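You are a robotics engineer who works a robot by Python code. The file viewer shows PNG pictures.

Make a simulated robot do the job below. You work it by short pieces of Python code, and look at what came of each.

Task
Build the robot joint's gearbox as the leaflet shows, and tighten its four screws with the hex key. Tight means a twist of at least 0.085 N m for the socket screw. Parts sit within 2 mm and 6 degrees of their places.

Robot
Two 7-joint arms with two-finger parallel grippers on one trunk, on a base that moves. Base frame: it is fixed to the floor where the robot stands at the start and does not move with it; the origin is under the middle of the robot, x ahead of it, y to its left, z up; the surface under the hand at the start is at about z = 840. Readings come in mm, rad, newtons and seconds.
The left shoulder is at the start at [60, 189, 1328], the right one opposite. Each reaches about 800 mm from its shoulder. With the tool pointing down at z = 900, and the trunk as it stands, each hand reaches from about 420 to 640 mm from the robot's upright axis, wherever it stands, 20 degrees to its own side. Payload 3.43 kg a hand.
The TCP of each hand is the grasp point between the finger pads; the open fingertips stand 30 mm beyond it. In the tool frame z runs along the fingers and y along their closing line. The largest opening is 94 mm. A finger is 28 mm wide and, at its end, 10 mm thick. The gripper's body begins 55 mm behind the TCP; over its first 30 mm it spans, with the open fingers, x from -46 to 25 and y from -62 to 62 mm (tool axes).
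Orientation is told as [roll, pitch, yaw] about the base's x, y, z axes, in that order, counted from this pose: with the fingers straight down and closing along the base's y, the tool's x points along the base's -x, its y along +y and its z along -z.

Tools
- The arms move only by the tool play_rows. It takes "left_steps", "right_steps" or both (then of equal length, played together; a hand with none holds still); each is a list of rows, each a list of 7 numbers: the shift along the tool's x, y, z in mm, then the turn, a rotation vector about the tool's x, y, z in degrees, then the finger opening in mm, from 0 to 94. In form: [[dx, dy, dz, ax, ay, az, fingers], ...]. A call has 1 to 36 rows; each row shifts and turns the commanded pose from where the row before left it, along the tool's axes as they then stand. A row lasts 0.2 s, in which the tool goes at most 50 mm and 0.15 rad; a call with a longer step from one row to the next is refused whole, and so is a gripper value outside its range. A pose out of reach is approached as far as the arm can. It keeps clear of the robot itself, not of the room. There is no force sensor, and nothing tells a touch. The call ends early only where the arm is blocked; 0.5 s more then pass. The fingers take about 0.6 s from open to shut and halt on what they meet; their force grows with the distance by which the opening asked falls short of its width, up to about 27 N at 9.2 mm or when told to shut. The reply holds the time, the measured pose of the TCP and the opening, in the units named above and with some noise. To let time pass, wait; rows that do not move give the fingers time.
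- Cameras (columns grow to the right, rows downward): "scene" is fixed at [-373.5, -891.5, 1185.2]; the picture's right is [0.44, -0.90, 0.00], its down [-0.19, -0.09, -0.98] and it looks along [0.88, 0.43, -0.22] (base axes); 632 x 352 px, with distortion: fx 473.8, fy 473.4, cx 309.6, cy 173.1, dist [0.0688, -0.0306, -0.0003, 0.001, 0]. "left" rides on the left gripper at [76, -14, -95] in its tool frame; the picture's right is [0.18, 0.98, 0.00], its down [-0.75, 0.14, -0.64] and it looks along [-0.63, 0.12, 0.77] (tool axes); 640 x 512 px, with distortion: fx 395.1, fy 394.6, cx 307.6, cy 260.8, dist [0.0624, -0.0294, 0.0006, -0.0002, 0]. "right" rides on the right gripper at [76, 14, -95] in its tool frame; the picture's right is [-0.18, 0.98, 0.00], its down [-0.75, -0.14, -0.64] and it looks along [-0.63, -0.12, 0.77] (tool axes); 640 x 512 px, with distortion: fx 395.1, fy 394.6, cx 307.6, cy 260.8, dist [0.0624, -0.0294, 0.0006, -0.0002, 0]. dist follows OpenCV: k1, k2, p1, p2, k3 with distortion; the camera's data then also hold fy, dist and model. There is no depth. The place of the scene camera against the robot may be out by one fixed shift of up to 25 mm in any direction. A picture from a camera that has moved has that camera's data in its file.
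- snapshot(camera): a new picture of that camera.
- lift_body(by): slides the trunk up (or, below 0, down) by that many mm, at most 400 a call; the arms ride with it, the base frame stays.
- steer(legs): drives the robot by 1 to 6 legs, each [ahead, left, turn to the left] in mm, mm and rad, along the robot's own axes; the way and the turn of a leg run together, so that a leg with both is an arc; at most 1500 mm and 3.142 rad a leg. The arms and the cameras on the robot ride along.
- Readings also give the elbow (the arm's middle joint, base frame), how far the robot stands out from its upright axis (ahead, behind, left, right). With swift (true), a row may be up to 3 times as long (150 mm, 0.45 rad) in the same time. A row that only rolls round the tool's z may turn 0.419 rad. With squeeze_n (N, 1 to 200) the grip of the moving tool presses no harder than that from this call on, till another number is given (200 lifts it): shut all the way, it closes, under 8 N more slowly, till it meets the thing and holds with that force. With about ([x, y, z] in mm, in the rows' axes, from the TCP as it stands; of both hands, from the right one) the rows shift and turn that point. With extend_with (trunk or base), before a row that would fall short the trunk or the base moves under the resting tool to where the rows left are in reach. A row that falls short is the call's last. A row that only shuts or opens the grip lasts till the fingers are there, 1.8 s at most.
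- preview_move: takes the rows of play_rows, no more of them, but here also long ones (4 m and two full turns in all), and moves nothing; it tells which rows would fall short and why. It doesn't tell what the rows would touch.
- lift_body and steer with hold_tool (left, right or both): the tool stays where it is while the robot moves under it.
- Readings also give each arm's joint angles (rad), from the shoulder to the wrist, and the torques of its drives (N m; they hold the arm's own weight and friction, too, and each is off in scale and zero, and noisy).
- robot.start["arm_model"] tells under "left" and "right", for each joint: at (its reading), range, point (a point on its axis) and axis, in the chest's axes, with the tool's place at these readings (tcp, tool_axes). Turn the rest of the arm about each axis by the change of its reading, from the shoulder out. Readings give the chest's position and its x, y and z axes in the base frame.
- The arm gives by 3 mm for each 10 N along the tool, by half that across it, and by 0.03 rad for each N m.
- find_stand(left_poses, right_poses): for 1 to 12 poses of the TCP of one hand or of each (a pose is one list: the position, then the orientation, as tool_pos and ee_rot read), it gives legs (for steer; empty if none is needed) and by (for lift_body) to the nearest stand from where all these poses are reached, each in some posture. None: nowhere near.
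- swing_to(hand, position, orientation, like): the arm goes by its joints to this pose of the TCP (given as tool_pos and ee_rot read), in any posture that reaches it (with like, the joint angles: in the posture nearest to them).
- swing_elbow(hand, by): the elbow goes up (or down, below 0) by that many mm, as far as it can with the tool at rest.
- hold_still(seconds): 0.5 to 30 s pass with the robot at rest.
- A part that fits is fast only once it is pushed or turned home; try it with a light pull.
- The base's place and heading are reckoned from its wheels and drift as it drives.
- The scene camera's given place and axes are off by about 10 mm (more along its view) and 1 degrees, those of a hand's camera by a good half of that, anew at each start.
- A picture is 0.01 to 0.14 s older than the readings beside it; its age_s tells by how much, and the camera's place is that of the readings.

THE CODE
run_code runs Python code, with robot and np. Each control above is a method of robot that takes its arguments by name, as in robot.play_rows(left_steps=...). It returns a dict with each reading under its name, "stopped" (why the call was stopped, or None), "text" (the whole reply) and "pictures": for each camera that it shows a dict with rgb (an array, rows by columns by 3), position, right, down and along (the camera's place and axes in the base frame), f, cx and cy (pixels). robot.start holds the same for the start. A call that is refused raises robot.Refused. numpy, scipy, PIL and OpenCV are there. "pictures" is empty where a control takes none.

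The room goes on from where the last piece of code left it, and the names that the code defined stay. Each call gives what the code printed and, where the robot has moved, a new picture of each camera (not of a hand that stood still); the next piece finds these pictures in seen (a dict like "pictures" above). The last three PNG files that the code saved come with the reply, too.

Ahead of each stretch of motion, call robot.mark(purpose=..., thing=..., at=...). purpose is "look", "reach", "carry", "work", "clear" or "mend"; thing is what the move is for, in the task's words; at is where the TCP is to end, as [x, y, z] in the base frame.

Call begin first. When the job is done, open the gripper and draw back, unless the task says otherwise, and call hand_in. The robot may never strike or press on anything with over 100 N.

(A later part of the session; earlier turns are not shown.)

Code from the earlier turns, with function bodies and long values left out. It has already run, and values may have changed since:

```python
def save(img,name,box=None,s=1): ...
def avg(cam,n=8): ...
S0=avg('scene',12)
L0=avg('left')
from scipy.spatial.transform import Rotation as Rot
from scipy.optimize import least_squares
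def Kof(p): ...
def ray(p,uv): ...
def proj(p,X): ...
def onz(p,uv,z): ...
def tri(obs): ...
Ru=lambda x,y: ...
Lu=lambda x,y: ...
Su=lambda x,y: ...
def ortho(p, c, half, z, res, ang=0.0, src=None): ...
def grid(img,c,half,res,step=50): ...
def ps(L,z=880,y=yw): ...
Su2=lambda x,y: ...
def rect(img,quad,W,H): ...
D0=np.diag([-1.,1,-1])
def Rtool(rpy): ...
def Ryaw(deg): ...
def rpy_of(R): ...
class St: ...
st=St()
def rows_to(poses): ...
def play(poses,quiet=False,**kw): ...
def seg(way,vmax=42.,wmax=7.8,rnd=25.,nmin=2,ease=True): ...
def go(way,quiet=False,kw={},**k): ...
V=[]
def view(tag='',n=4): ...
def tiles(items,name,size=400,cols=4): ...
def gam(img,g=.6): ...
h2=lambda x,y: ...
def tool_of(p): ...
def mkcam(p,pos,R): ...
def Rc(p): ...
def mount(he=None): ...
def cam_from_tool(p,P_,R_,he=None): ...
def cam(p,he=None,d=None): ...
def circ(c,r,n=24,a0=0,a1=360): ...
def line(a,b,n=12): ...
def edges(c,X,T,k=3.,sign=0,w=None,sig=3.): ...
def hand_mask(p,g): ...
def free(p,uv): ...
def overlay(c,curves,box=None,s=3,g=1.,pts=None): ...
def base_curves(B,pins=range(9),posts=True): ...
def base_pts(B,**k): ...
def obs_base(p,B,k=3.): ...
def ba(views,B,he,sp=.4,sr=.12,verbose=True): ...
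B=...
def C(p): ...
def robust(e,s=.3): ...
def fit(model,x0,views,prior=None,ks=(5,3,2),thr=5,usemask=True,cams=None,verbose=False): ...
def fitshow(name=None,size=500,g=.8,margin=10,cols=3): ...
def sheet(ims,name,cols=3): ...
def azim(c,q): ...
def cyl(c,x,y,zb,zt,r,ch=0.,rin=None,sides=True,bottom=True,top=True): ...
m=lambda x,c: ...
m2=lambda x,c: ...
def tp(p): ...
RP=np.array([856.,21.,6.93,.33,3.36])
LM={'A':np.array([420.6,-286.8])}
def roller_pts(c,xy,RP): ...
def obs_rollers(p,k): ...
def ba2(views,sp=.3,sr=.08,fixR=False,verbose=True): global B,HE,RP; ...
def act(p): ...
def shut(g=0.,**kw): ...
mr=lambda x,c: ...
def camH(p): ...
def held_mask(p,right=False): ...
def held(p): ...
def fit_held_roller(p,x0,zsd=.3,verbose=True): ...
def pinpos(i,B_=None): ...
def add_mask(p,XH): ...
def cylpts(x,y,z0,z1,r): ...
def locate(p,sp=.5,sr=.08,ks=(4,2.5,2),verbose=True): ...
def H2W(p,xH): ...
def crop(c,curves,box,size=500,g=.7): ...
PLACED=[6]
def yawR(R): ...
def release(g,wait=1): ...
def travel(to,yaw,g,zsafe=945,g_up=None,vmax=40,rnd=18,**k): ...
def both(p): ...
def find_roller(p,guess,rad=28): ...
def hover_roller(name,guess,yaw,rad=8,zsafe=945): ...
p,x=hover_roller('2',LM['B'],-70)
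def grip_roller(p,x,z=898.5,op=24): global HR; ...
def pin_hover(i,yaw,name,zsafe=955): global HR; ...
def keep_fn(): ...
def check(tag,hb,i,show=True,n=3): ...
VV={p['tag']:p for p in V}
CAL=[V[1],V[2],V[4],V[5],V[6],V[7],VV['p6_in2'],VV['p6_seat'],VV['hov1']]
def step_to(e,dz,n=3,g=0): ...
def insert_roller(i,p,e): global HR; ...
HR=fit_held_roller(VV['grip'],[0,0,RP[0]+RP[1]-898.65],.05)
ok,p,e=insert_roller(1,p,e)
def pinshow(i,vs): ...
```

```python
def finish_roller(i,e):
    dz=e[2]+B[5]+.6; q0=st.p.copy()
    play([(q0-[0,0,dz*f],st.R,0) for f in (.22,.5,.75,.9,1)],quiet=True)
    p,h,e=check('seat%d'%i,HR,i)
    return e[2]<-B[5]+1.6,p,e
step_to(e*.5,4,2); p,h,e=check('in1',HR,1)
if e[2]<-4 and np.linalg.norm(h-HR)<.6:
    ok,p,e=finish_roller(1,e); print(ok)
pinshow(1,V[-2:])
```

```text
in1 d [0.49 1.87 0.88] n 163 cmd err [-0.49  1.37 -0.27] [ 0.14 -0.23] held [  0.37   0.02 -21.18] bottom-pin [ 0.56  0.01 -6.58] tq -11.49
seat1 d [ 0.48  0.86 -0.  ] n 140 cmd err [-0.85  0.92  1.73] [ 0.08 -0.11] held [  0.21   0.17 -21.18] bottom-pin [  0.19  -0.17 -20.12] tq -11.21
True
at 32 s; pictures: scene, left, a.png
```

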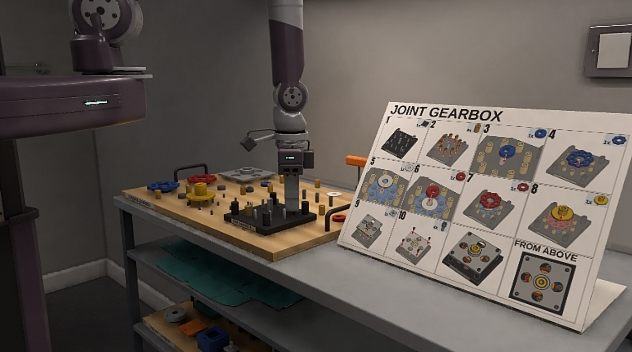

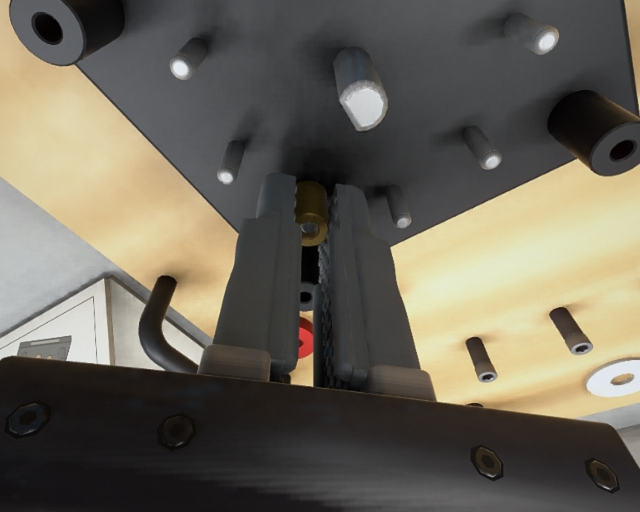

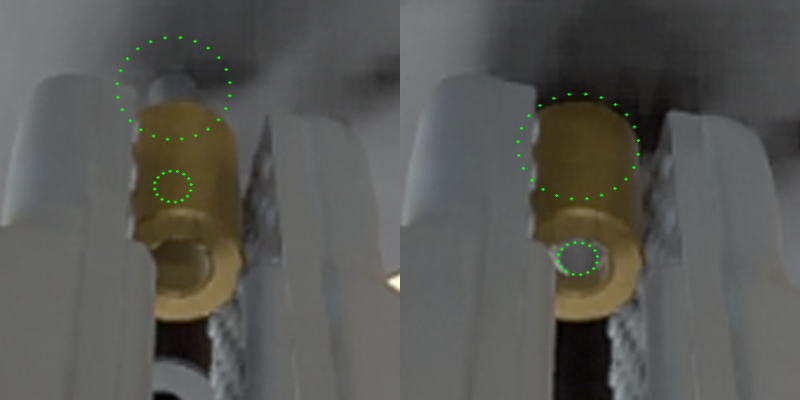

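```python
PLACED.append(1)
def insert_roller(i,p,e):
    step_to(e,e[2]-2.5)
    p,h,e=check('near%d'%i,HR,i)
    if np.hypot(*e[:2])>1.1:
        step_to(e,min(1,e[2]-1.5),2); p,h,e=check('near%d'%i,HR,i)
    z0=(act(p)[0]-st.p)[2]; h0=h
    step_to(e,e[2]+5.)
    p,h,e=check('in%d'%i,HR,i)
    if e[2]>-2.2 or np.linalg.norm(h-h0)>.7:
        print('CONTACT'); return False,p,e
    return finish_roller(i,e)
_obs_base=obs_base
def obs_base(p,B,k=3.):
    if 'keep' not in p and p['r']['clock']>32.5: p['keep']=keep_fn()
    _obs_base(p,B,k)
LM['R']=tri([(C(V[1]),h2(646,627)),(C(V[2]),h2(544,760))])[0][:2]; print(LM['R'], onz(C(V[1]),h2(646,627),877.4))
LM['R']=onz(C(V[1]),h2(646,627),877.4)[:2]
robot.mark(purpose='clear',thing='roller 2',at=[st.p[0],st.p[1],945])
release(20)
p,x=hover_roller('3',LM['R'],-30,rad=5)
fitshow('a.png')
```

```text
[ 537.53 -483.72] [ 536.69 -483.58  877.4 ]
t 35.3 cmd [ 536.69 -483.58  927.  ] [  0.   0. -30.] meas [537.1, -484.2, 924.7] [ -0.06   0.23 -30.08] w 33.6  
fit [ 537.87 -484.67  877.14] +- [0.17 0.07 0.31] rms 0.38 [80]
roller - hand [  2.01  -0.98 -47.12]
at 35 s; pictures: scene, left, a.png
```

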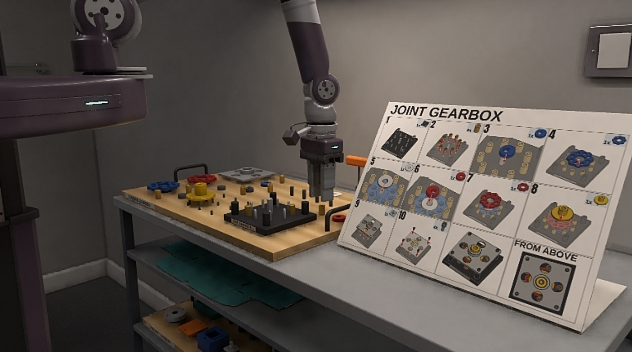

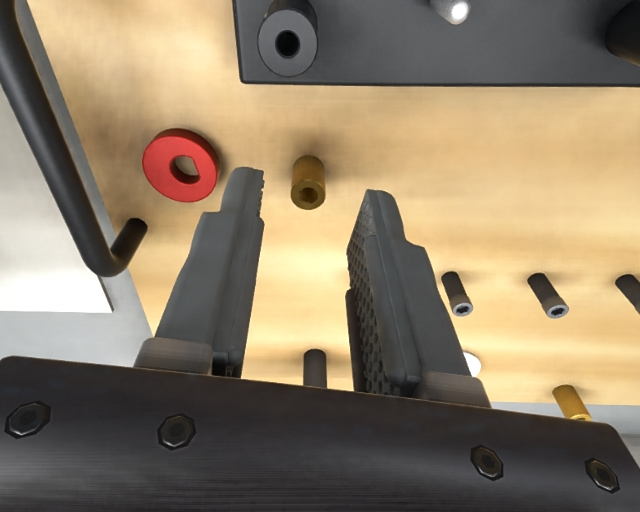

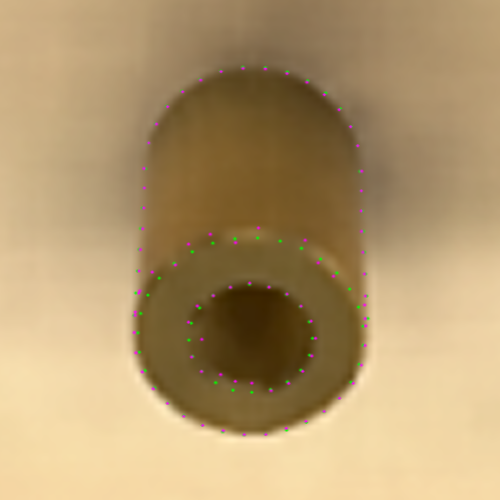

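```python
pH3=p
grip_roller(p,x,z=897)
p,e=pin_hover(8,25.5,'3')
save(overlay(C(p),[base_pts(B)[0]],(0,0,640,400),2,.7,p['ob'][1]),'a.png')
```

```text
fit [  1.18   0.24 -21.7 ] +- [0.11 0.05 0.14] rms 0.48 [44]
z 899.2969650079278 899.1247422741435 width 12.4 HR [  1.18   0.24 -21.7 ]
t 39.6 cmd [ 411.02 -427.93  942.37] [ 0.   0.  25.5] meas [411.1, -427.1, 940.7] [-0.17  0.23 25.44] w 12.4  
hov8 d [-1.53 -0.36  0.14] n 111 cmd err [-1.77  0.88  0.28] [-0.11  0.16] held [  1.33   0.21 -21.7 ] bottom-pin [-1.7   0.79  7.28] tq -11.08
at 40 s; pictures: scene, left, a.png
```

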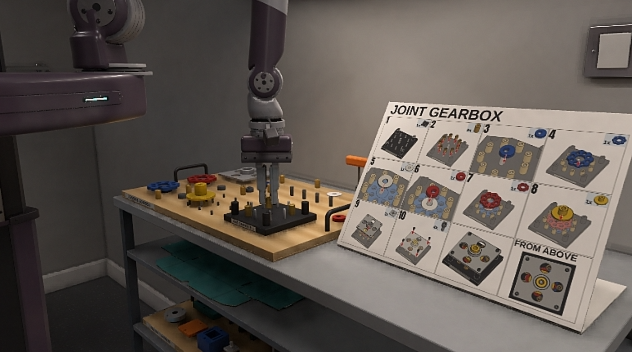

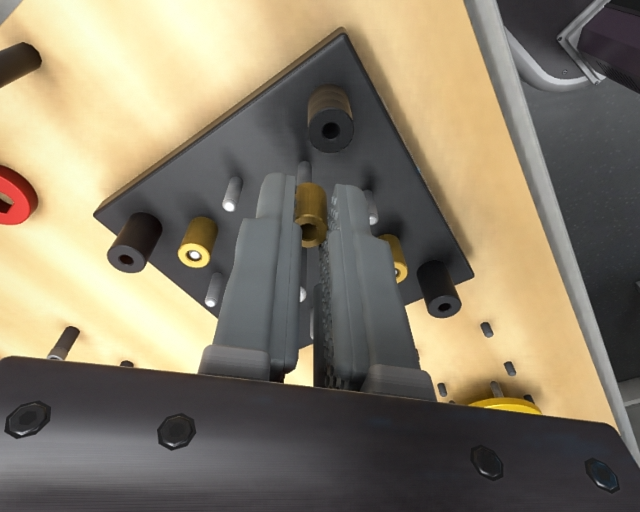

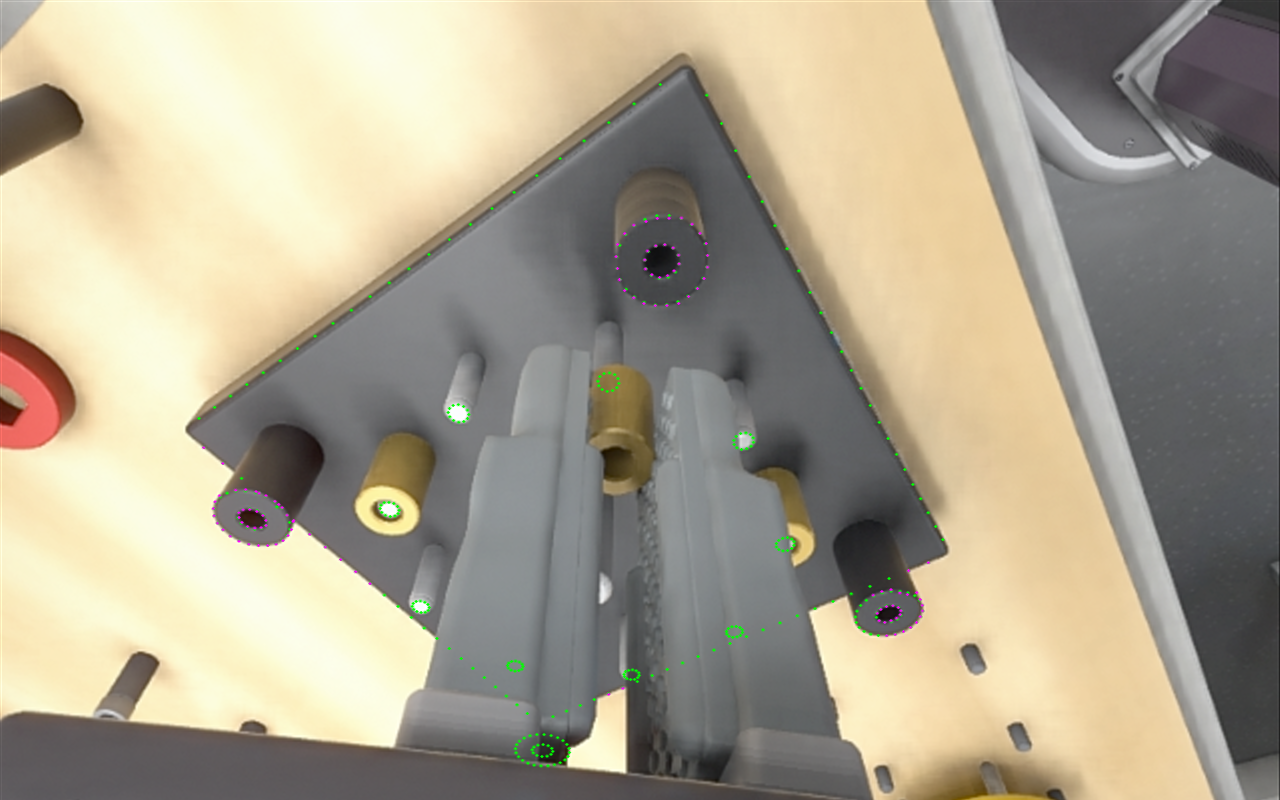

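```python
VV={q['tag']:q for q in V}
for t in ('down','grip'):
    q=VV[t]; q['d']=np.r_[both(q),0,0,0]; locate(q,sp=.7); print(act(q)[0])
x=fit(mr,np.r_[pinpos(1)[:2],892.4],[p],verbose=True); print(pinpos(1))
zH=RP[0]+RP[1]-(act(VV['down'])[0][2]+act(VV['grip'])[0][2])/2
print(zH)
```

```text
locate down [-0.22  0.7   0.63 -0.03  0.13  0.04] +- [0.04 0.04 0.11] n 65 rms 0.46
[ 536.93 -482.51  899.62]
locate grip [-0.03  0.78  0.34 -0.01  0.13  0.06] +- [0.04 0.05 0.11] n 64 rms 0.50
[ 537.19 -482.55  899.19]
fit [ 468.19 -447.39  892.48] +- [0.55 0.1  0.66] rms 0.48 [60]
[ 467.32 -447.15  892.4 ]
-21.943042008406906
at 40 s; pictures: none, as the robot has not moved
```

```python
ok,p,e=insert_roller(8,p,e); print(ok)
pinshow(8,V[-3:])
```

```text
near8 d [ 0.24 -0.18 -0.67] n 114 cmd err [-0.5   1.04  0.66] [-0.02  0.12] held [  1.32   0.19 -21.7 ] bottom-pin [1.27 0.2  2.89] tq -11.32
near8 d [-1.13 -0.09  0.62] n 114 cmd err [-0.31 -0.25  0.65] [-0.07  0.21] held [  1.37   0.19 -21.7 ] bottom-pin [ 0.18 -1.33  1.87] tq -10.74
in8 d [-0.61 -0.85  0.95] n 109 cmd err [-0.28 -0.32 -0.37] [-0.06  0.13] held [  1.31   0.19 -21.7 ] bottom-pin [ 0.03 -0.07 -6.02] tq -10.9
seat8 d [0.66 1.28 0.63] n 100 cmd err [-0.2   0.43  1.4 ] [-0.25  0.17] held [  1.2    0.25 -21.7 ] bottom-pin [  0.02   0.54 -20.34] tq -9.09
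True
at 43 s; pictures: scene, left, a.png
```

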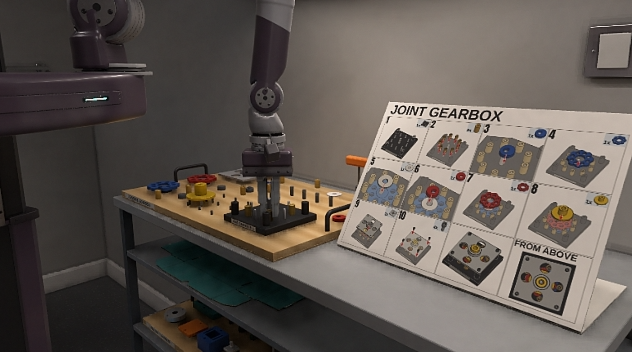

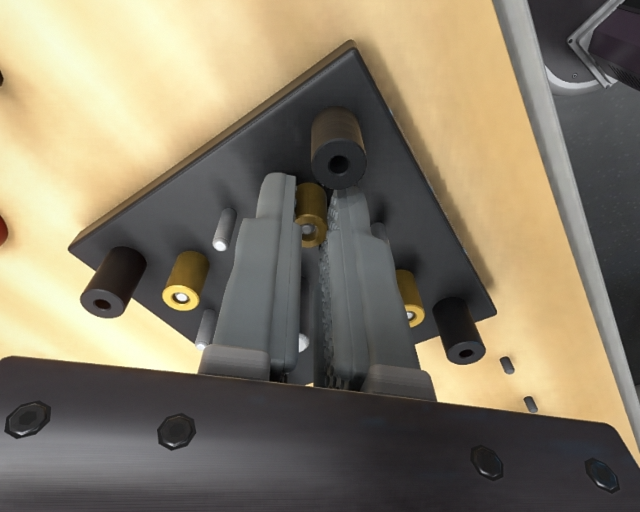

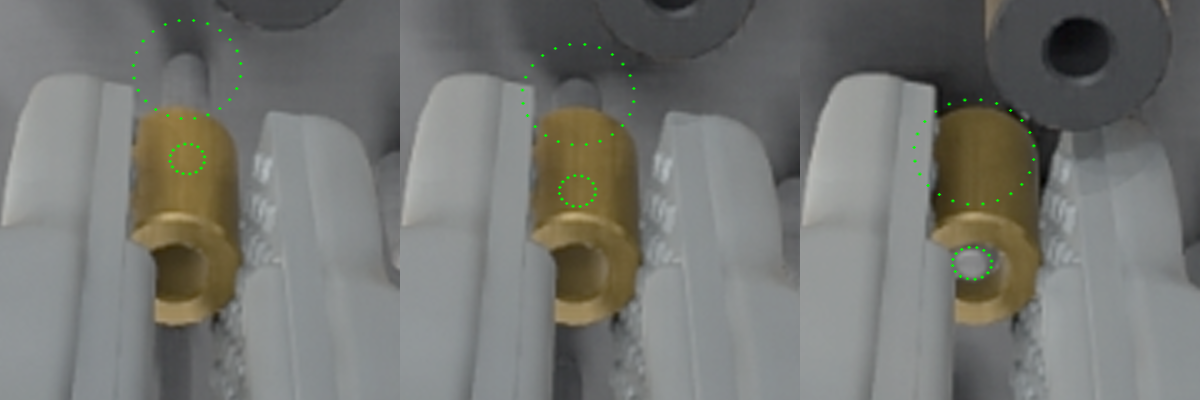

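```python
PLACED.append(8)
def plate(X,Y,z=0):
    a=np.radians(B[3]); return np.array([B[0]+X*np.cos(a)-Y*np.sin(a),B[1]+X*np.sin(a)+Y*np.cos(a),B[2]+z])
zt=RP[0]+RP[1]
Cc=onz(cam(L0),Lu(869,471),zt); Dd=onz(cam(L0),Lu(752,617),zt)
VV={q['tag']:q for q in V}
E=onz(C(VV['hov_2']),(617,392),zt); print('C,D',Cc,Dd,'hov2 roller',E)
h=B[6];zp=B[7]
kn=[(plate(h,-h,zp),(782,367)),(plate(-h,-h,zp),(625,310)),(plate(h,h,zp),(977,310)),(plate(-h,h,zp),(816,263)),(np.r_[LM['A'],zt],(527,343)),(np.r_[LM['B'],zt],(487,333)),(np.r_[537.5,-483.7,zt],(1060,327)),(Cc,(240,253)),(Dd,(393,228)),(plate(69.2,-69.2),(778,448)),(plate(69.2,69.2),(1033,372))]
def scam(x): return mkcam(S0,S0['position']+x[:3],Rot.from_rotvec(x[3:],degrees=True).as_matrix()@Rc(S0))
f=least_squares(lambda x:np.r_[np.concatenate([proj(scam(x),a)-Su(*b) for a,b in kn])/.5,x[:3]/20,x[3:]/1.],np.zeros(6)); print(f.x,f.fun[:22]*.5)
SC=scam(f.x)
for n,uv in dict(E=(666,230),F=(802,224),G=(861,179),H=(1037,199)).items():
    LM[n]=onz(SC,Su(*uv),zt)[:2]; print(n,LM[n])
LM['C']=Cc[:2];LM['D']=Dd[:2]
print('key holder',onz(C(VV['hov_3']),(315,358),856.2), 'shoulder',np.array(st.r['chest position'])+np.array(st.r['chest axes']).T@[58.5,190.5,0])
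save(S0['rgb'],'a.png',(300,140,400,230),10)
```

```text
C,D [487.49 -54.63 877.47] [560.02 -87.42 877.47] hov2 roller [ 656.55 -280.79  877.47]
[ 10.78 -22.57 -12.99   0.65   0.49   0.9 ] [-0.48 -0.73  0.32  0.46 -0.44  0.03  0.51  0.6   0.95  0.24  0.99 -0.69  0.03 -0.11 -0.52  0.06 -0.9  -0.17 -0.76  0.45  0.31 -0.14]
E [ 612.73 -223.81]
F [ 651.78 -281.5 ]
G [ 754.89 -256.97]
H [ 750.58 -368.71]
key holder [ 664.93 -523.69  856.2 ] shoulder [ 276.13 -189.86 1269.83]
at 43 s; pictures: a.png
```

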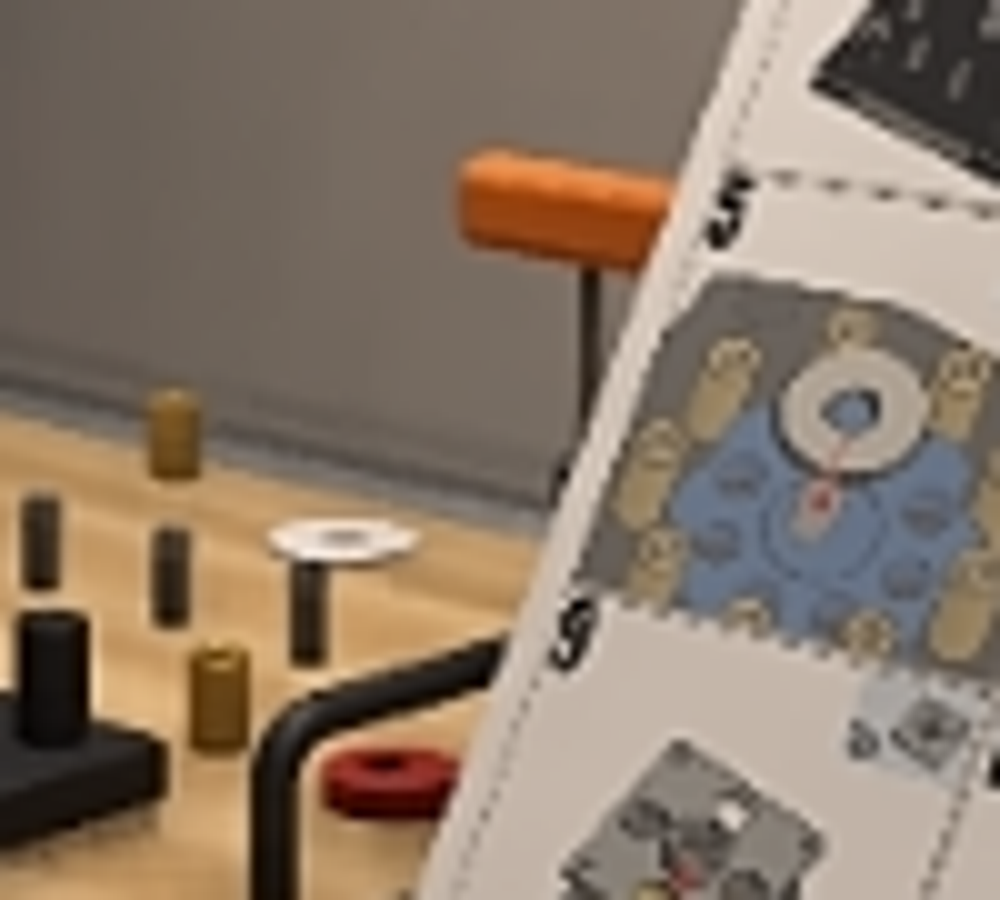

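```python
def clear_of(c,yaw,op,obst,th=10):
    a=np.radians(yaw); f=np.array([np.cos(a),np.sin(a)]); l=np.array([-f[1],f[0]]); m=1e9
    for q,r_ in obst:
        d=np.array(q[:2])-c[:2]; x,y=abs(d@f),abs(d@l)
        m=min(m,np.hypot(max(x-14,0),max(y-op/2-th,op/2-y,0))-r_)
    return m
def base_obst(placed,skip=None):
    return [(plate(sx*B[6],sy*B[6]),8) for sx in(-1,1) for sy in(-1,1)]+[(pinpos(i),7 if i in placed else 3) for i in range(9) if i!=skip]+[(plate(0,0),5)]
pl=list(PLACED)
for i in (3,2,4,0,7,5):
    print(i,[(y,round(clear_of(pinpos(i),y,20,base_obst(pl,i)),1)) for y in range(-100,71,10)]); pl.append(i)
LM['E']=np.array([608.,-231]); LM['F']=np.array([656.5,-281])
robot.mark(purpose='clear',thing='roller 3',at=[st.p[0],st.p[1],945])
release(20)
p,x=hover_roller('4',LM['E'],10,rad=9,zsafe=948)
fitshow('a.png')
```

```text
3 [(-100, np.float64(4.4)), (-90, np.float64(1.1)), (-80, np.float64(-1.0)), (-70, np.float64(-0.2)), (-60, np.float64(1.8)), (-50, np.float64(3.0)), (-40, np.float64(3.2)), (-30, np.float64(2.5)), (-20, np.float64(0.9)), (-10, np.float64(-1.0)), (0, np.float64(-0.2)), (10, np.float64(2.8)), (20, np.float64(4.3)), (30, np.float64(4.3)), (40, np.float64(6.9)), (50, np.float64(6.4)), (60, np.float64(4.3)), (70, np.float64(4.3))]
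2 [(-100, np.float64(3.0)), (-90, np.float64(0.3)), (-80, np.float64(0.3)), (-70, np.float64(2.4)), (-60, np.float64(3.0)), (-50, np.float64(0.3)), (-40, np.float64(0.3)), (-30, np.float64(2.4)), (-20, np.float64(0.3)), (-10, np.float64(0.3)), (0, np.float64(2.9)), (10, np.float64(2.4)), (20, np.float64(0.3)), (30, np.float64(0.3)), (40, np.float64(2.9)), (50, np.float64(6.1)), (60, np.float64(8.4)), (70, np.float64(6.2))]
4 [(-100, np.float64(2.9)), (-90, np.float64(6.1)), (-80, np.float64(4.3)), (-70, np.float64(4.3)), (-60, np.float64(4.7)), (-50, np.float64(6.0)), (-40, np.float64(8.4)), (-30, np.float64(6.2)), (-20, np.float64(3.0)), (-10, np.float64(0.3)), (0, np.float64(0.3)), (10, np.float64(2.4)), (20, np.float64(3.8)), (30, np.float64(4.3)), (40, np.float64(3.8)), (50, np.float64(2.4)), (60, np.float64(0.3)), (70, np.float64(0.3))]
0 [(-100, np.float64(0.3)), (-90, np.float64(0.3)), (-80, np.float64(2.9)), (-70, np.float64(2.4)), (-60, np.float64(0.3)), (-50, np.float64(0.3)), (-40, np.float64(2.9)), (-30, np.float64(6.1)), (-20, np.float64(8.4)), (-10, np.float64(6.2)), (0, np.float64(3.0)), (10, np.float64(0.3)), (20, np.float64(0.3)), (30, np.float64(2.4)), (40, np.float64(3.0)), (50, np.float64(0.3)), (60, np.float64(0.3)), (70, np.float64(2.4))]
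7 [(-100, np.float64(8.4)), (-90, np.float64(6.2)), (-80, np.float64(3.0)), (-70, np.float64(0.3)), (-60, np.float64(0.3)), (-50, np.float64(2.4)), (-40, np.float64(3.0)), (-30, np.float64(0.3)), (-20, np.float64(0.3)), (-10, np.float64(2.4)), (0, np.float64(0.3)), (10, np.float64(0.3)), (20, np.float64(2.9)), (30, np.float64(2.4)), (40, np.float64(0.3)), (50, np.float64(0.3)), (60, np.float64(2.9)), (70, np.float64(6.1))]
5 [(-100, np.float64(0.3)), (-90, np.float64(2.4)), (-80, np.float64(0.3)), (-70, np.float64(0.3)), (-60, np.float64(2.9)), (-50, np.float64(2.4)), (-40, np.float64(0.3)), (-30, np.float64(0.3)), (-20, np.float64(2.9)), (-10, np.float64(6.1)), (0, np.float64(8.4)), (10, np.float64(6.1)), (20, np.float64(3.0)), (30, np.float64(0.3)), (40, np.float64(0.3)), (50, np.float64(2.4)), (60, np.float64(3.0)), (70, np.float64(0.3))]
t 47.0 cmd [ 608. -231.  927.] [ 0.  0. 10.] meas [610.1, -229.7, 925.4] [-0.17  0.17 10.14] w 34.2  
fit [ 608.33 -231.95  877.79] +- [0.16 0.06 0.33] rms 0.42 [81]
roller - hand [ -1.17  -2.81 -48.03]
at 47 s; pictures: scene, left, a.png
```

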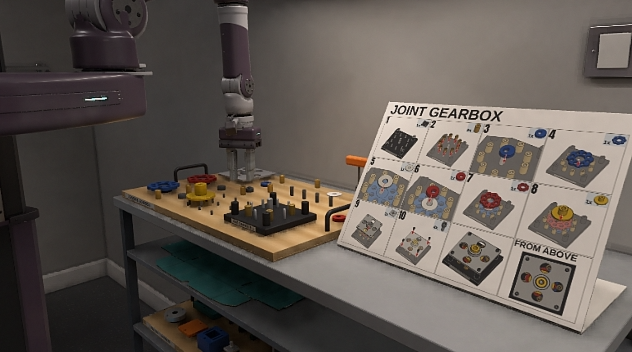

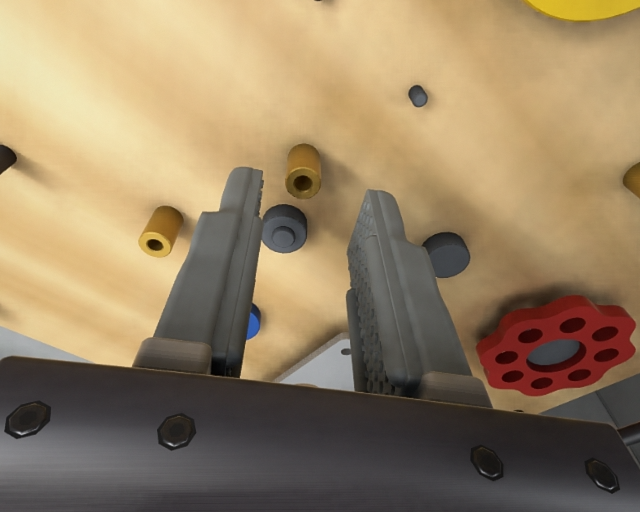

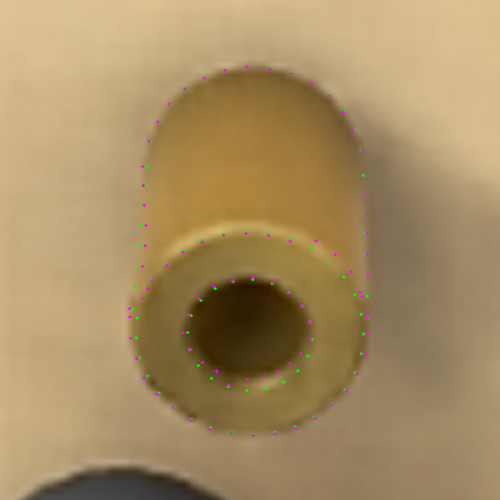

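```python
def place_roller(p,x,i,yaw,name):
    grip_roller(p,x,z=897)
    p,e=pin_hover(i,yaw,name)
    assert len(p['ob'][0])>60 and np.hypot(*e[:2])<4.5 and np.abs(p['d'][:3]).max()<3
    ok,p,e=insert_roller(i,p,e); print('ok',ok)
    pinshow(i,V[-3:]); return ok
ok=place_roller(p,x,3,42,'4')
```

```text
fit [  1.87   0.31 -20.52] +- [0.11 0.05 0.14] rms 0.53 [48]
z 898.003322689754 898.0651538031263 width 12.9 HR [  1.87   0.31 -20.52]
t 52.4 cmd [ 495.39 -397.59  941.2 ] [ 0.  0. 42.] meas [495.2, -395.6, 941.1] [-0.06  0.11 42.17] w 12.9  
hov3 d [-1.54  0.61 -0.32] n 116 cmd err [-1.99  1.4  -0.12] [-0.18  0.19] held [  1.87   0.18 -20.52] bottom-pin [-1.91  1.12  6.88] tq -11.14
near3 d [-1.25  0.58  0.71] n 123 cmd err [-1.13 -0.04  1.  ] [-0.07  0.18] held [  1.89   0.2  -20.52] bottom-pin [ 0.8  -1.35  3.61] tq -12.11
near3 d [-1.59  0.21  0.49] n 122 cmd err [-2.2  -0.2   1.19] [-0.14  0.07] held [  1.89   0.22 -20.52] bottom-pin [-0.98 -0.14  2.81] tq -11.26
in3 d [-1.16 -1.01  0.31] n 124 cmd err [-2.24  0.01 -0.26] [-0.13 -0.03] held [  1.91   0.35 -20.52] bottom-pin [-0.07  0.38 -6.45] tq -11.7
seat3 d [-1.39  0.86  1.33] n 113 cmd err [-1.87 -0.03  0.74] [-0.11  0.12] held [  1.8    0.35 -20.52] bottom-pin [  0.13   0.2  -21.12] tq -11.48
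ok True
at 56 s; pictures: scene, left, a.png
```

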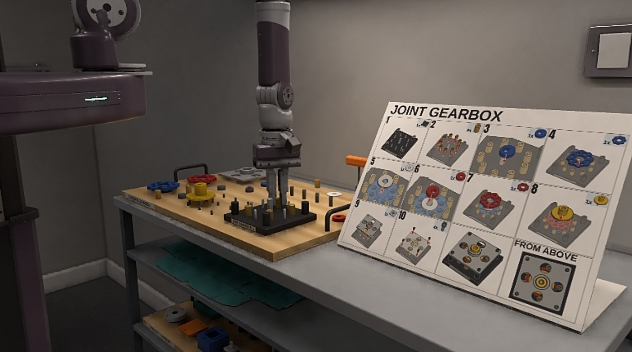

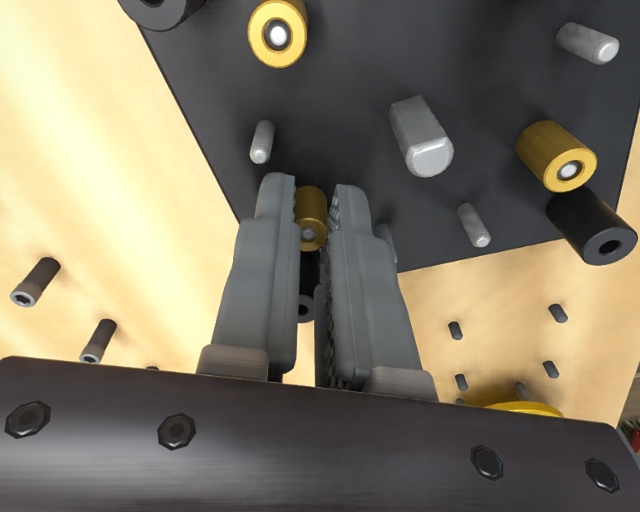

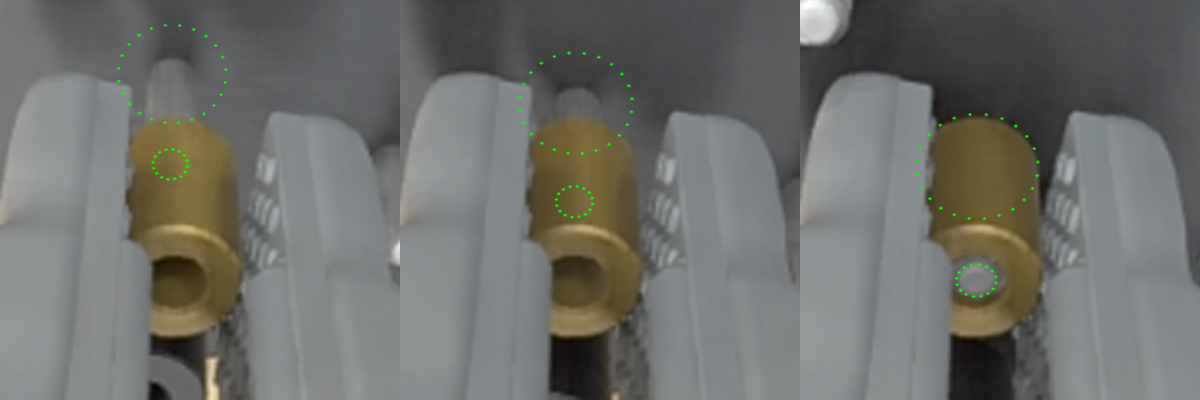

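```python
PLACED.append(3)
SH=np.array([276.,-189.5])
def errtable(vs):
    prev=None
    for q in vs:
        if 'ob' not in q or len(q['ob'][0])<90: prev=q; continue
        if q['r']['clock']<28: locate(q,sp=.8,ks=(3,2),verbose=False)
        P_,R_=act(q); c=q['cmd'][0]; rad=c[:2]-SH; L=np.linalg.norm(rad); rad/=L; tan=np.array([-rad[1],rad[0]])
        e=P_-c; m=c-prev['cmd'][0]; dq=np.array(q['r']['left_joint angles'])-prev['r']['left_joint angles']
        rd=np.array(q['r']['left_tool_pos'])-P_
        print('%-8s L%3.0f yaw%4.0f mv r%6.1f t%6.1f z%6.1f | err r%5.2f t%5.2f z%5.2f | yawerr %5.2f | dq'%(q['tag'],L,yawR(q['cmd'][1]),m[:2]@rad,m[:2]@tan,m[2],e[:2]@rad,e[:2]@tan,e[2],yawR(R_)-yawR(q['cmd'][1])),np.round(dq*1000).astype(int),'ch',q['r']['chest position'][2],'rd',np.round(rd,1))
        prev=q
errtable(V)
```

```text
in1      L268 yaw -30 mv r  95.1 t 339.6 z -58.6 | err r-0.74 t-0.81 z-1.47 | yawerr  0.19 | dq [1110 -117  241  307   35 -429  -75] ch 1267.1 rd [ 1.7 -1.4  1.6]
in2      L238 yaw -40 mv r -21.2 t  65.9 z -75.0 | err r-0.84 t-1.27 z-0.83 | yawerr  0.04 | dq [ 243  209  155  -84  -42 -285 -379] ch 1272.7 rd [ 1.3 -1.   0.9]
p6_hover L231 yaw -70 mv r  64.3 t -50.9 z  40.7 | err r-0.04 t-1.42 z-0.25 | yawerr  0.05 | dq [-302 -124 -151   18   -5  251  391] ch 1273.1 rd [ 1.4 -0.7 -0.2]
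p6_in    L231 yaw -70 mv r   0.0 t   1.0 z -13.0 | err r-0.65 t 0.47 z 3.79 | yawerr  0.00 | dq [ 10  33  12 -27   4 -19 -14] ch 1272.3 rd [ 1.2 -0.2 -0.8]
p6_up    L231 yaw -70 mv r   0.0 t   0.0 z   7.0 | err r 0.20 t 0.49 z-1.04 | yawerr -0.06 | dq [  4 -10  -5   7  -2  10   0] ch 1271.6 rd [ 1.2 -0.4  0.3]
p6_al    L230 yaw -70 mv r  -0.9 t  -1.9 z   0.0 | err r 0.14 t 0.43 z-1.12 | yawerr -0.02 | dq [-12   0   3   2   2  -5   8] ch 1271.7 rd [ 2.1  0.2 -0.5]
p6_in2   L230 yaw -70 mv r   0.1 t   0.1 z  -6.5 | err r-0.00 t 0.06 z-0.97 | yawerr -0.02 | dq [ -4  21   9 -16   8 -14  -5] ch 1271.7 rd [ 1.8 -0.1  0.2]
p6_seat  L230 yaw -70 mv r   0.0 t   0.0 z -19.0 | err r 0.48 t 0.21 z 1.32 | yawerr  0.02 | dq [  2  58  15 -50  -2 -28   2] ch 1271.9 rd [1.3 0.2 0.2]
hov1     L321 yaw -64 mv r 173.8 t -85.0 z  41.3 | err r-1.53 t 0.99 z-0.42 | yawerr  0.05 | dq [-533  -55 -288 -235    0  578  634] ch 1265.9 rd [-0.  -0.4 -0.9]
near1    L322 yaw -64 mv r   1.1 t  -2.2 z  -3.7 | err r-2.08 t 0.21 z-1.60 | yawerr  0.05 | dq [ -8  14   3 -11  -2  -7  10] ch 1265.8 rd [ 2.  -0.7 -0.4]
near1    L322 yaw -64 mv r   0.6 t   0.8 z  -0.3 | err r-1.93 t-0.01 z-1.19 | yawerr  0.04 | dq [ 1  0 -1 -3  0  5 -2] ch 1265.8 rd [ 0.7  0.6 -1.6]
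in1      L322 yaw -64 mv r  -0.2 t   0.2 z  -4.7 | err r-1.38 t-0.15 z 0.41 | yawerr  0.03 | dq [ 0 10  3 -7 -3 -7  2] ch 1265.8 rd [ 0.7 -1.2  0.9]
in1      L322 yaw -64 mv r  -0.2 t   0.1 z  -4.0 | err r-1.40 t 0.42 z-0.27 | yawerr  0.08 | dq [  4  14   2  -9  17  -9 -21] ch 1265.9 rd [ 1.8  0.2 -0.3]
seat1    L322 yaw -64 mv r   0.0 t   0.0 z -15.5 | err r-1.24 t-0.14 z 1.73 | yawerr  0.05 | dq [ -4  44   9 -35 -17 -14  23] ch 1265.7 rd [ 2.  -0.8  0.2]
hov8     L274 yaw  26 mv r-112.1 t -83.1 z  42.6 | err r-1.64 t-1.11 z 0.28 | yawerr -0.02 | dq [-211 -288  143  476  -65 -332 1244] ch 1269.8 rd [ 1.9 -0.  -2. ]
near8    L276 yaw  26 mv r   1.5 t   1.1 z  -4.8 | err r-1.15 t 0.08 z 0.66 | yawerr -0.11 | dq [  9  16   2 -14   2  -1 -10] ch 1269.8 rd [1.  0.7 0.5]
near8    L275 yaw  26 mv r  -0.5 t  -1.2 z  -1.0 | err r 0.06 t-0.40 z 0.65 | yawerr -0.19 | dq [-5  5  0 -5  0  0  5] ch 1269.8 rd [ 2.7  1.  -0.6]
in8      L274 yaw  26 mv r  -1.2 t   0.5 z  -6.9 | err r 0.14 t-0.41 z-0.37 | yawerr -0.10 | dq [  0  23  10 -18  17 -18 -17] ch 1269.8 rd [ 0.8  0.2 -0.5]
seat8    L274 yaw  26 mv r   0.0 t   0.0 z -16.1 | err r-0.47 t 0.04 z 1.40 | yawerr -0.19 | dq [  3  45  14 -33   0 -28  -4] ch 1269.9 rd [ 0.7 -0.5  0.6]
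hov3     L302 yaw  42 mv r  31.8 t-195.7 z  43.0 | err r-2.41 t-0.35 z-0.12 | yawerr  0.15 | dq [-621 -375  391  -19  488   -2  695] ch 1269.3 rd [1.8 0.6 0. ]
near3    L305 yaw  42 mv r   2.2 t   0.5 z  -4.4 | err r-0.80 t-0.81 z 1.00 | yawerr  0.15 | dq [  0  31 -31   1  -1   0  -2] ch 1269.3 rd [ 1.4  0.2 -0.5]
near3    L303 yaw  42 mv r  -1.5 t   0.4 z  -1.0 | err r-1.46 t-1.66 z 1.19 | yawerr  0.09 | dq [ -2 -22  42 -21   3  -2   0] ch 1269.3 rd [2.4 1.5 0.1]
in3      L304 yaw  42 mv r   0.6 t   0.8 z  -7.8 | err r-1.64 t-1.52 z-0.26 | yawerr  0.15 | dq [ -2   8  47 -48   2  -6   0] ch 1269.3 rd [ 2.3 -0.1 -1.8]
seat3    L304 yaw  42 mv r   0.0 t   0.0 z -15.7 | err r-1.34 t-1.30 z 0.74 | yawerr  0.11 | dq [  5  -3  96 -96   0   6  -5] ch 1269.4 rd [ 3.2  0.9 -0.3]
at 56 s; pictures: none, as the robot has not moved
```

```python
a_=fit(mr,np.r_[LM['A'],877.4],[V[3]],prior=[5,5,.01],cams=[C(V[4])]); b_=fit(mr,np.r_[LM['A'],877.4],[V[4]],prior=[5,5,.01]); print('settling',a_-b_)
def insert_roller(i,p,e):
    step_to(e*.85,e[2]-2.8)
    p,h,e=check('near%d'%i,HR,i)
    if np.hypot(*e[:2])>1.6:
        step_to(e*.7,min(1,e[2]-1.5),2); p,h,e=check('near%d'%i,HR,i)
    h0=h
    step_to(e*.8,e[2]+5.)
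    p,h,e=check('in%d'%i,HR,i)
    if e[2]>-2.2 or np.linalg.norm(h-h0)>.7:
        print('CONTACT'); return False,p,e
    return finish_roller(i,e)
LM['F']=fit(mr,np.r_[LM['F'],877.4],[VV_:=[q for q in V if q['tag']=='hov_4'][0]],prior=[5,5,.01],ks=(8,5,3,2),verbose=True)[:2]
robot.mark(purpose='clear',thing='roller 4',at=[st.p[0],st.p[1],945])
release(20)
p,x=hover_roller('5',LM['F'],35,rad=6)
fitshow('a.png')
```

```text
settling [0. 0. 0.]
fit [ 659.88 -280.71  877.4 ] +- [0.08 0.05 0.01] rms 0.45 [37]
t 59.2 cmd [ 659.88 -280.71  927.  ] [ 0.  0. 35.] meas [660.0, -277.7, 926.8] [ 0.06  0.11 34.95] w 34.0  
fit [ 660.31 -279.72  876.9 ] +- [0.13 0.13 0.34] rms 0.44 [78]
roller - hand [  0.51  -2.35 -49.4 ]
at 59 s; pictures: scene, left, a.png
```

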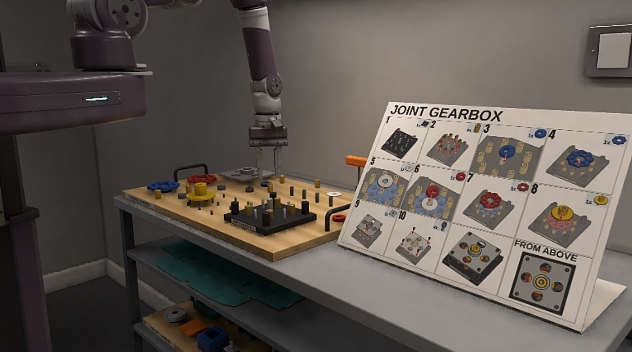

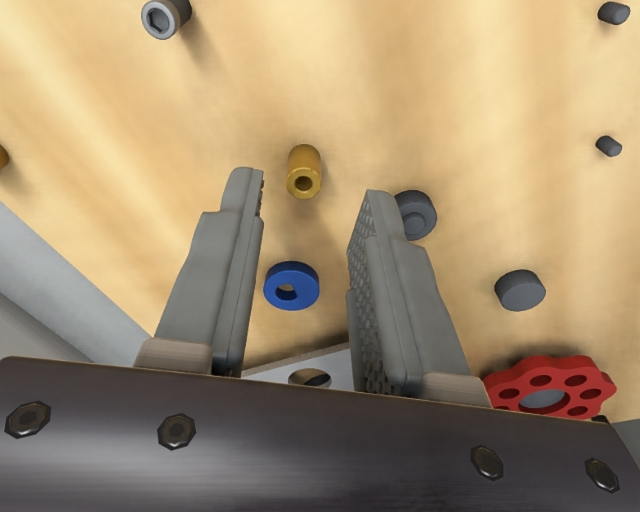

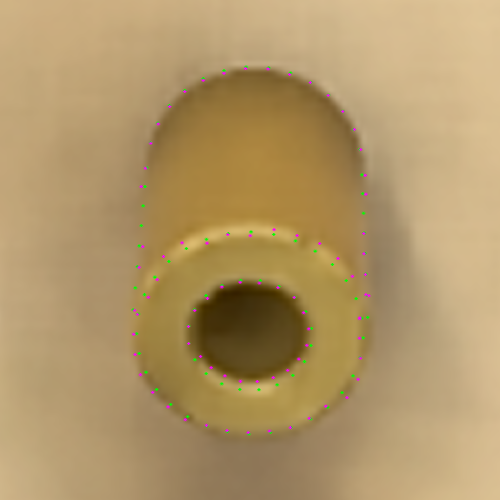

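```python
ok=place_roller(p,x,2,60,'5'); print(st.r['left_joint angles'])
```

```text
fit [  0.24   0.24 -19.29] +- [0.1  0.05 0.14] rms 0.45 [48]
z 897.3648652482993 896.1517458031378 width 12.7 HR [  0.24   0.24 -19.29]
t 64.3 cmd [ 491.32 -427.28  939.97] [ 0.  0. 60.] meas [493.8, -428.0, 937.9] [ 0.17 -0.11 60.05] w 12.7  
hov2 d [-0.96 -1.03 -0.35] n 169 cmd err [ 0.25 -0.7  -0.7 ] [0.05 0.02] held [  0.22   0.15 -19.29] bottom-pin [ 0.27 -0.76  6.3 ] tq -13.12
near2 d [-0.16 -0.35  0.4 ] n 156 cmd err [-0.84 -0.32 -1.73] [0.03 0.05] held [  0.13   0.09 -19.29] bottom-pin [-1.03  0.14  1.77] tq -12.62
in2 d [-0.96  0.44 -0.85] n 150 cmd err [-1.1  -0.36 -1.21] [-0.02  0.02] held [  0.11   0.03 -19.29] bottom-pin [-0.4  -0.06 -4.48] tq -13.03
seat2 d [-1.72  1.02 -0.13] n 138 cmd err [-1.05 -0.14  0.38] [-0.03  0.01] held [  0.01  -0.03 -19.29] bottom-pin [ -0.34   0.05 -20.53] tq -10.63
ok True
[0.761, 0.955, 0.195, 2.002, 0.079, -0.01, 1.796]
at 69 s; pictures: scene, left, a.png
```

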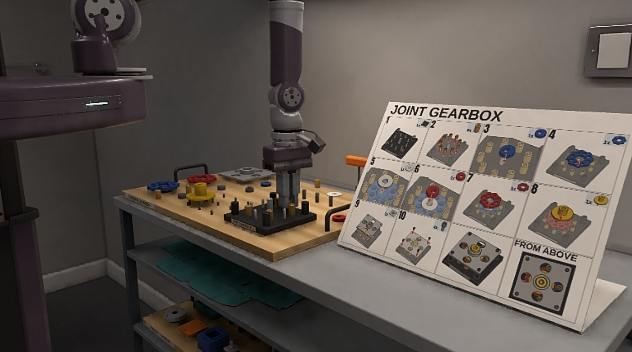

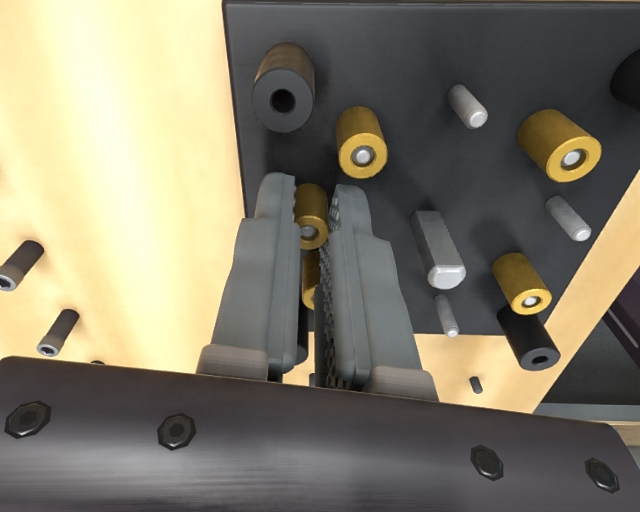

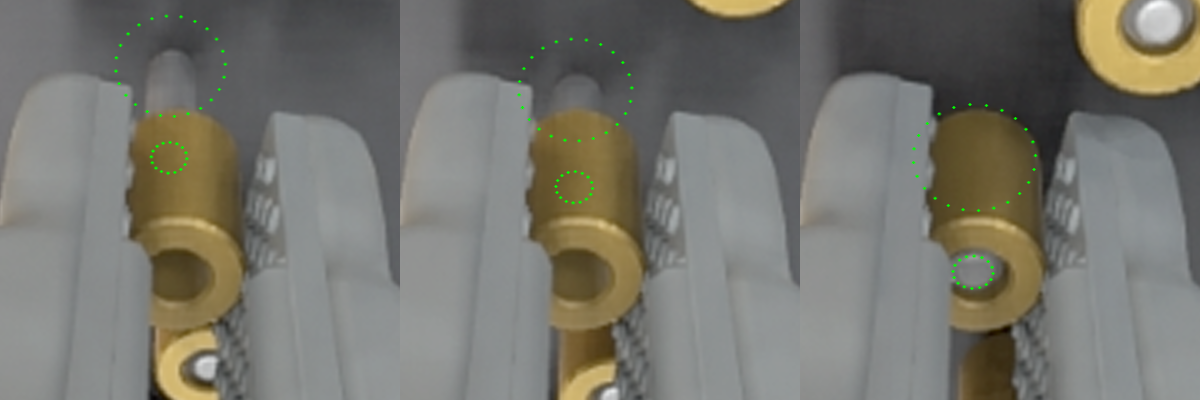

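```python
PLACED.append(2)
VV={q['tag']:q for q in V}
xy=find_roller(VV['hov_3'],LM['H'],22); print(xy, onz(C(VV['hov_3']),(563,386),856.5))
LM['H']=xy
robot.mark(purpose='clear',thing='roller 5',at=[st.p[0],st.p[1],945])
release(20)
p,x=hover_roller('6',LM['H'],0,rad=14)
fitshow('a.png'); print(st.r['left_joint angles'])
```

```text
[ 728.58 -368.31] [ 744.63 -374.98  856.5 ]
t 72.4 cmd [ 728.58 -368.31  927.  ] [0. 0. 0.] meas [729.2, -367.9, 926.3] [-0.17  0.06 -0.17] w 34.1  
fit [ 740.02 -375.2   877.34] +- [0.3  0.08 0.45] rms 0.64 [33]
roller - hand [ 11.81  -7.34 -48.02]
[1.218, 1.239, -0.035, 1.367, 0.007, 0.571, 0.363]
at 72 s; pictures: scene, left, a.png
```

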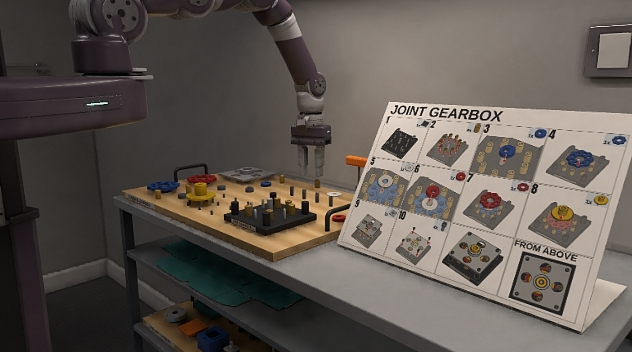

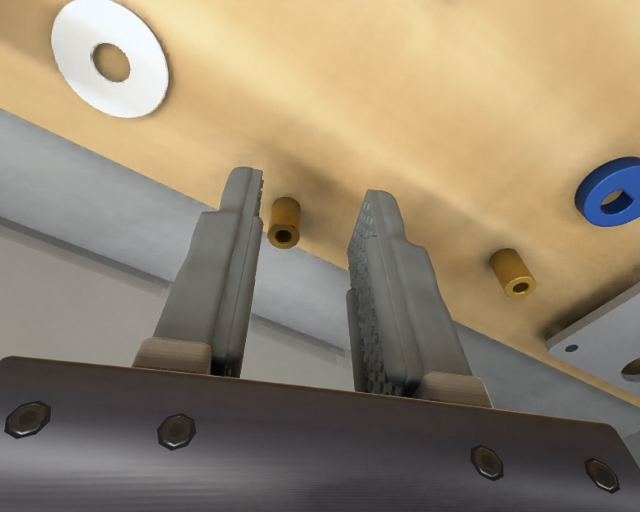

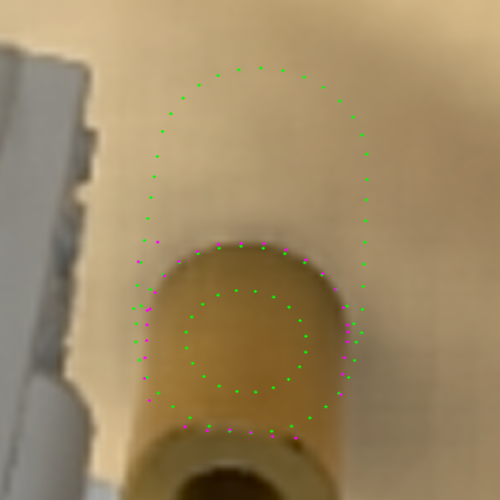

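```python
c=C(p); zt=RP[0]+RP[1]
x=fit(mr,onz(c,(283.5,236),zt),[p],prior=[5,5,.5],ks=(3,2),verbose=True); ims=fitshow()
LM['G']=fit(mr,onz(c,(520,287),zt),[p],prior=[5,5,.01],ks=(3,2),verbose=True)[:2]; ims+=fitshow(); sheet(ims,'a.png')
UA=np.radians(B[3]+90); uv_=lambda q:(q[0]*np.cos(UA)+q[1]*np.sin(UA),-q[0]*np.sin(UA)+q[1]*np.cos(UA))
for n,uv,z in (('board edge',(0,109),856),('board edge',(340,270),856),('table far',(0,217),840),('table far',(165,284),840),('table far',(345,355),840),('t',(165,297),840)):
    print(n,np.round(uv_(onz(c,uv,z))))
print('roller',uv_(x),'G',uv_(LM['G']),np.linalg.norm(x[:2]-SH))
pH6=p
```

```text
fit [ 752.86 -374.24  877.26] +- [0.23 0.04 0.33] rms 0.39 [82]
fit [ 760.47 -262.19  877.46] +- [0.05 0.05 0.01] rms 0.43 [79]
board edge [ 852. -212.]
board edge [854. -54.]
table far [ 925. -215.]
table far [ 928. -129.]
table far [930.   2.]
t [ 939. -125.]
roller (np.float64(835.1486299594847), np.float64(-96.85352141062484)) G (np.float64(804.3250788186837), np.float64(11.146589910574733)) 511.39458220047874
at 72 s; pictures: a.png
```

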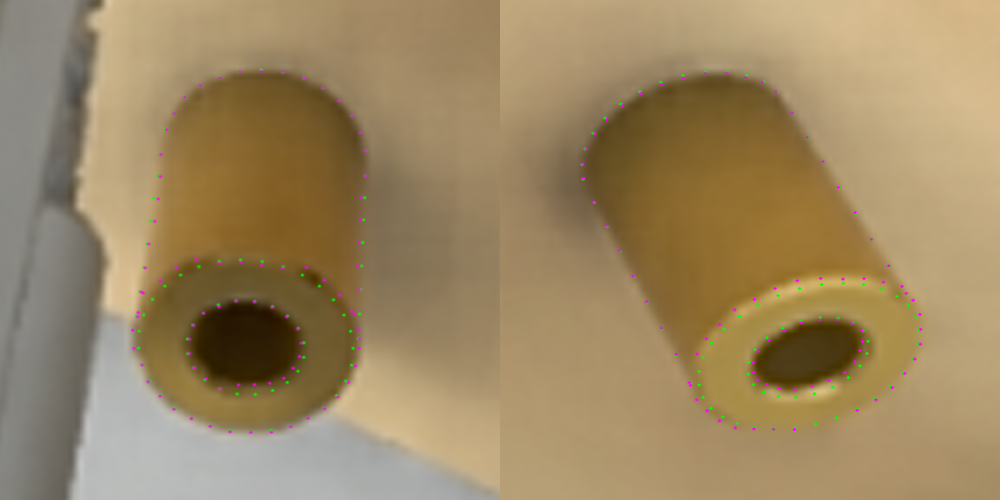

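```python
def grip_roller(p,x,z=898.5,op=25):
    global HR
    xy=fit(mr,np.r_[x[:2],RP[0]+RP[1]],[p],prior=[5,5,.01],ks=(3,2))[:2]
    t=st.p+np.r_[xy,z]-act(p)[0]
    go([(t+[0,0,17],st.R,op+3),(t,st.R,op)],vmax=15,rnd=8,quiet=True)
    p1=view('down',2); p1['d']=np.r_[both(p1),0,0,0]; z1=act(p1)[0][2]
    a=fit(mr,np.r_[xy,RP[0]+RP[1]],[p1],prior=[5,5,.01],ks=(6,3,2)); print('roller-hand',a-act(p1)[0],'rms %.2f'%fit.rms)
    assert np.abs(a-act(p1)[0])[:2].max()<4
    shut(quiet=True)
    p2=view('grip'); z2=tool_of(p2)[0][2]+both(p2)[2]
    zH=RP[0]+RP[1]-(z1+z2)/2; aH=(act(p1)[1]@D0).T@(a-act(p1)[0])
    HR=fit_held_roller(p2,[aH[0],0,zH],.15); print('z',z1,z2,'width',st.r['left_gripper_width'],'HR',HR)
    assert 11.5<st.r['left_gripper_width']<14
    return HR
robot.mark(purpose='reach',thing='roller 6',at=[x[0],x[1],897])
ok=place_roller(p,x,0,-20,'6')
```

```text
roller-hand [ -0.18   1.62 -19.97] rms 0.47
fit [  0.19   0.17 -20.11] +- [0.1  0.05 0.14] rms 0.49 [48]
z 897.4330005665071 897.770337884206 width 13.0 HR [  0.19   0.17 -20.11]
t 78.5 cmd [ 435.79 -447.34  940.78] [  0.   0. -20.] meas [435.2, -447.8, 939.9] [  0.    -0.06 -19.88] w 13.0  
hov0 d [-0.61 -0.09 -0.73] n 155 cmd err [-1.9   0.35 -0.06] [-0.05 -0.02] held [  0.08   0.13 -20.11] bottom-pin [-2.01  0.3   6.94] tq -11.16
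near0 d [-0.23  1.64 -0.13] n 147 cmd err [-0.87 -0.06 -0.6 ] [-0.03 -0.06] held [  0.1    0.13 -20.1 ] bottom-pin [ 0.77 -0.36  2.26] tq -11.64
in0 d [-0.53  0.86 -0.3 ] n 141 cmd err [-0.72  0.34 -1.75] [-0.05 -0.09] held [  0.22   0.12 -20.1 ] bottom-pin [ 0.44  0.26 -6.15] tq -11.79
seat0 d [-0.24  0.51  0.66] n 135 cmd err [-0.85 -0.15  0.13] [-0.02 -0.06] held [  0.21   0.18 -20.1 ] bottom-pin [  0.3   -0.15 -20.24] tq -12.07
ok True
at 82 s; pictures: scene, left, a.png
```

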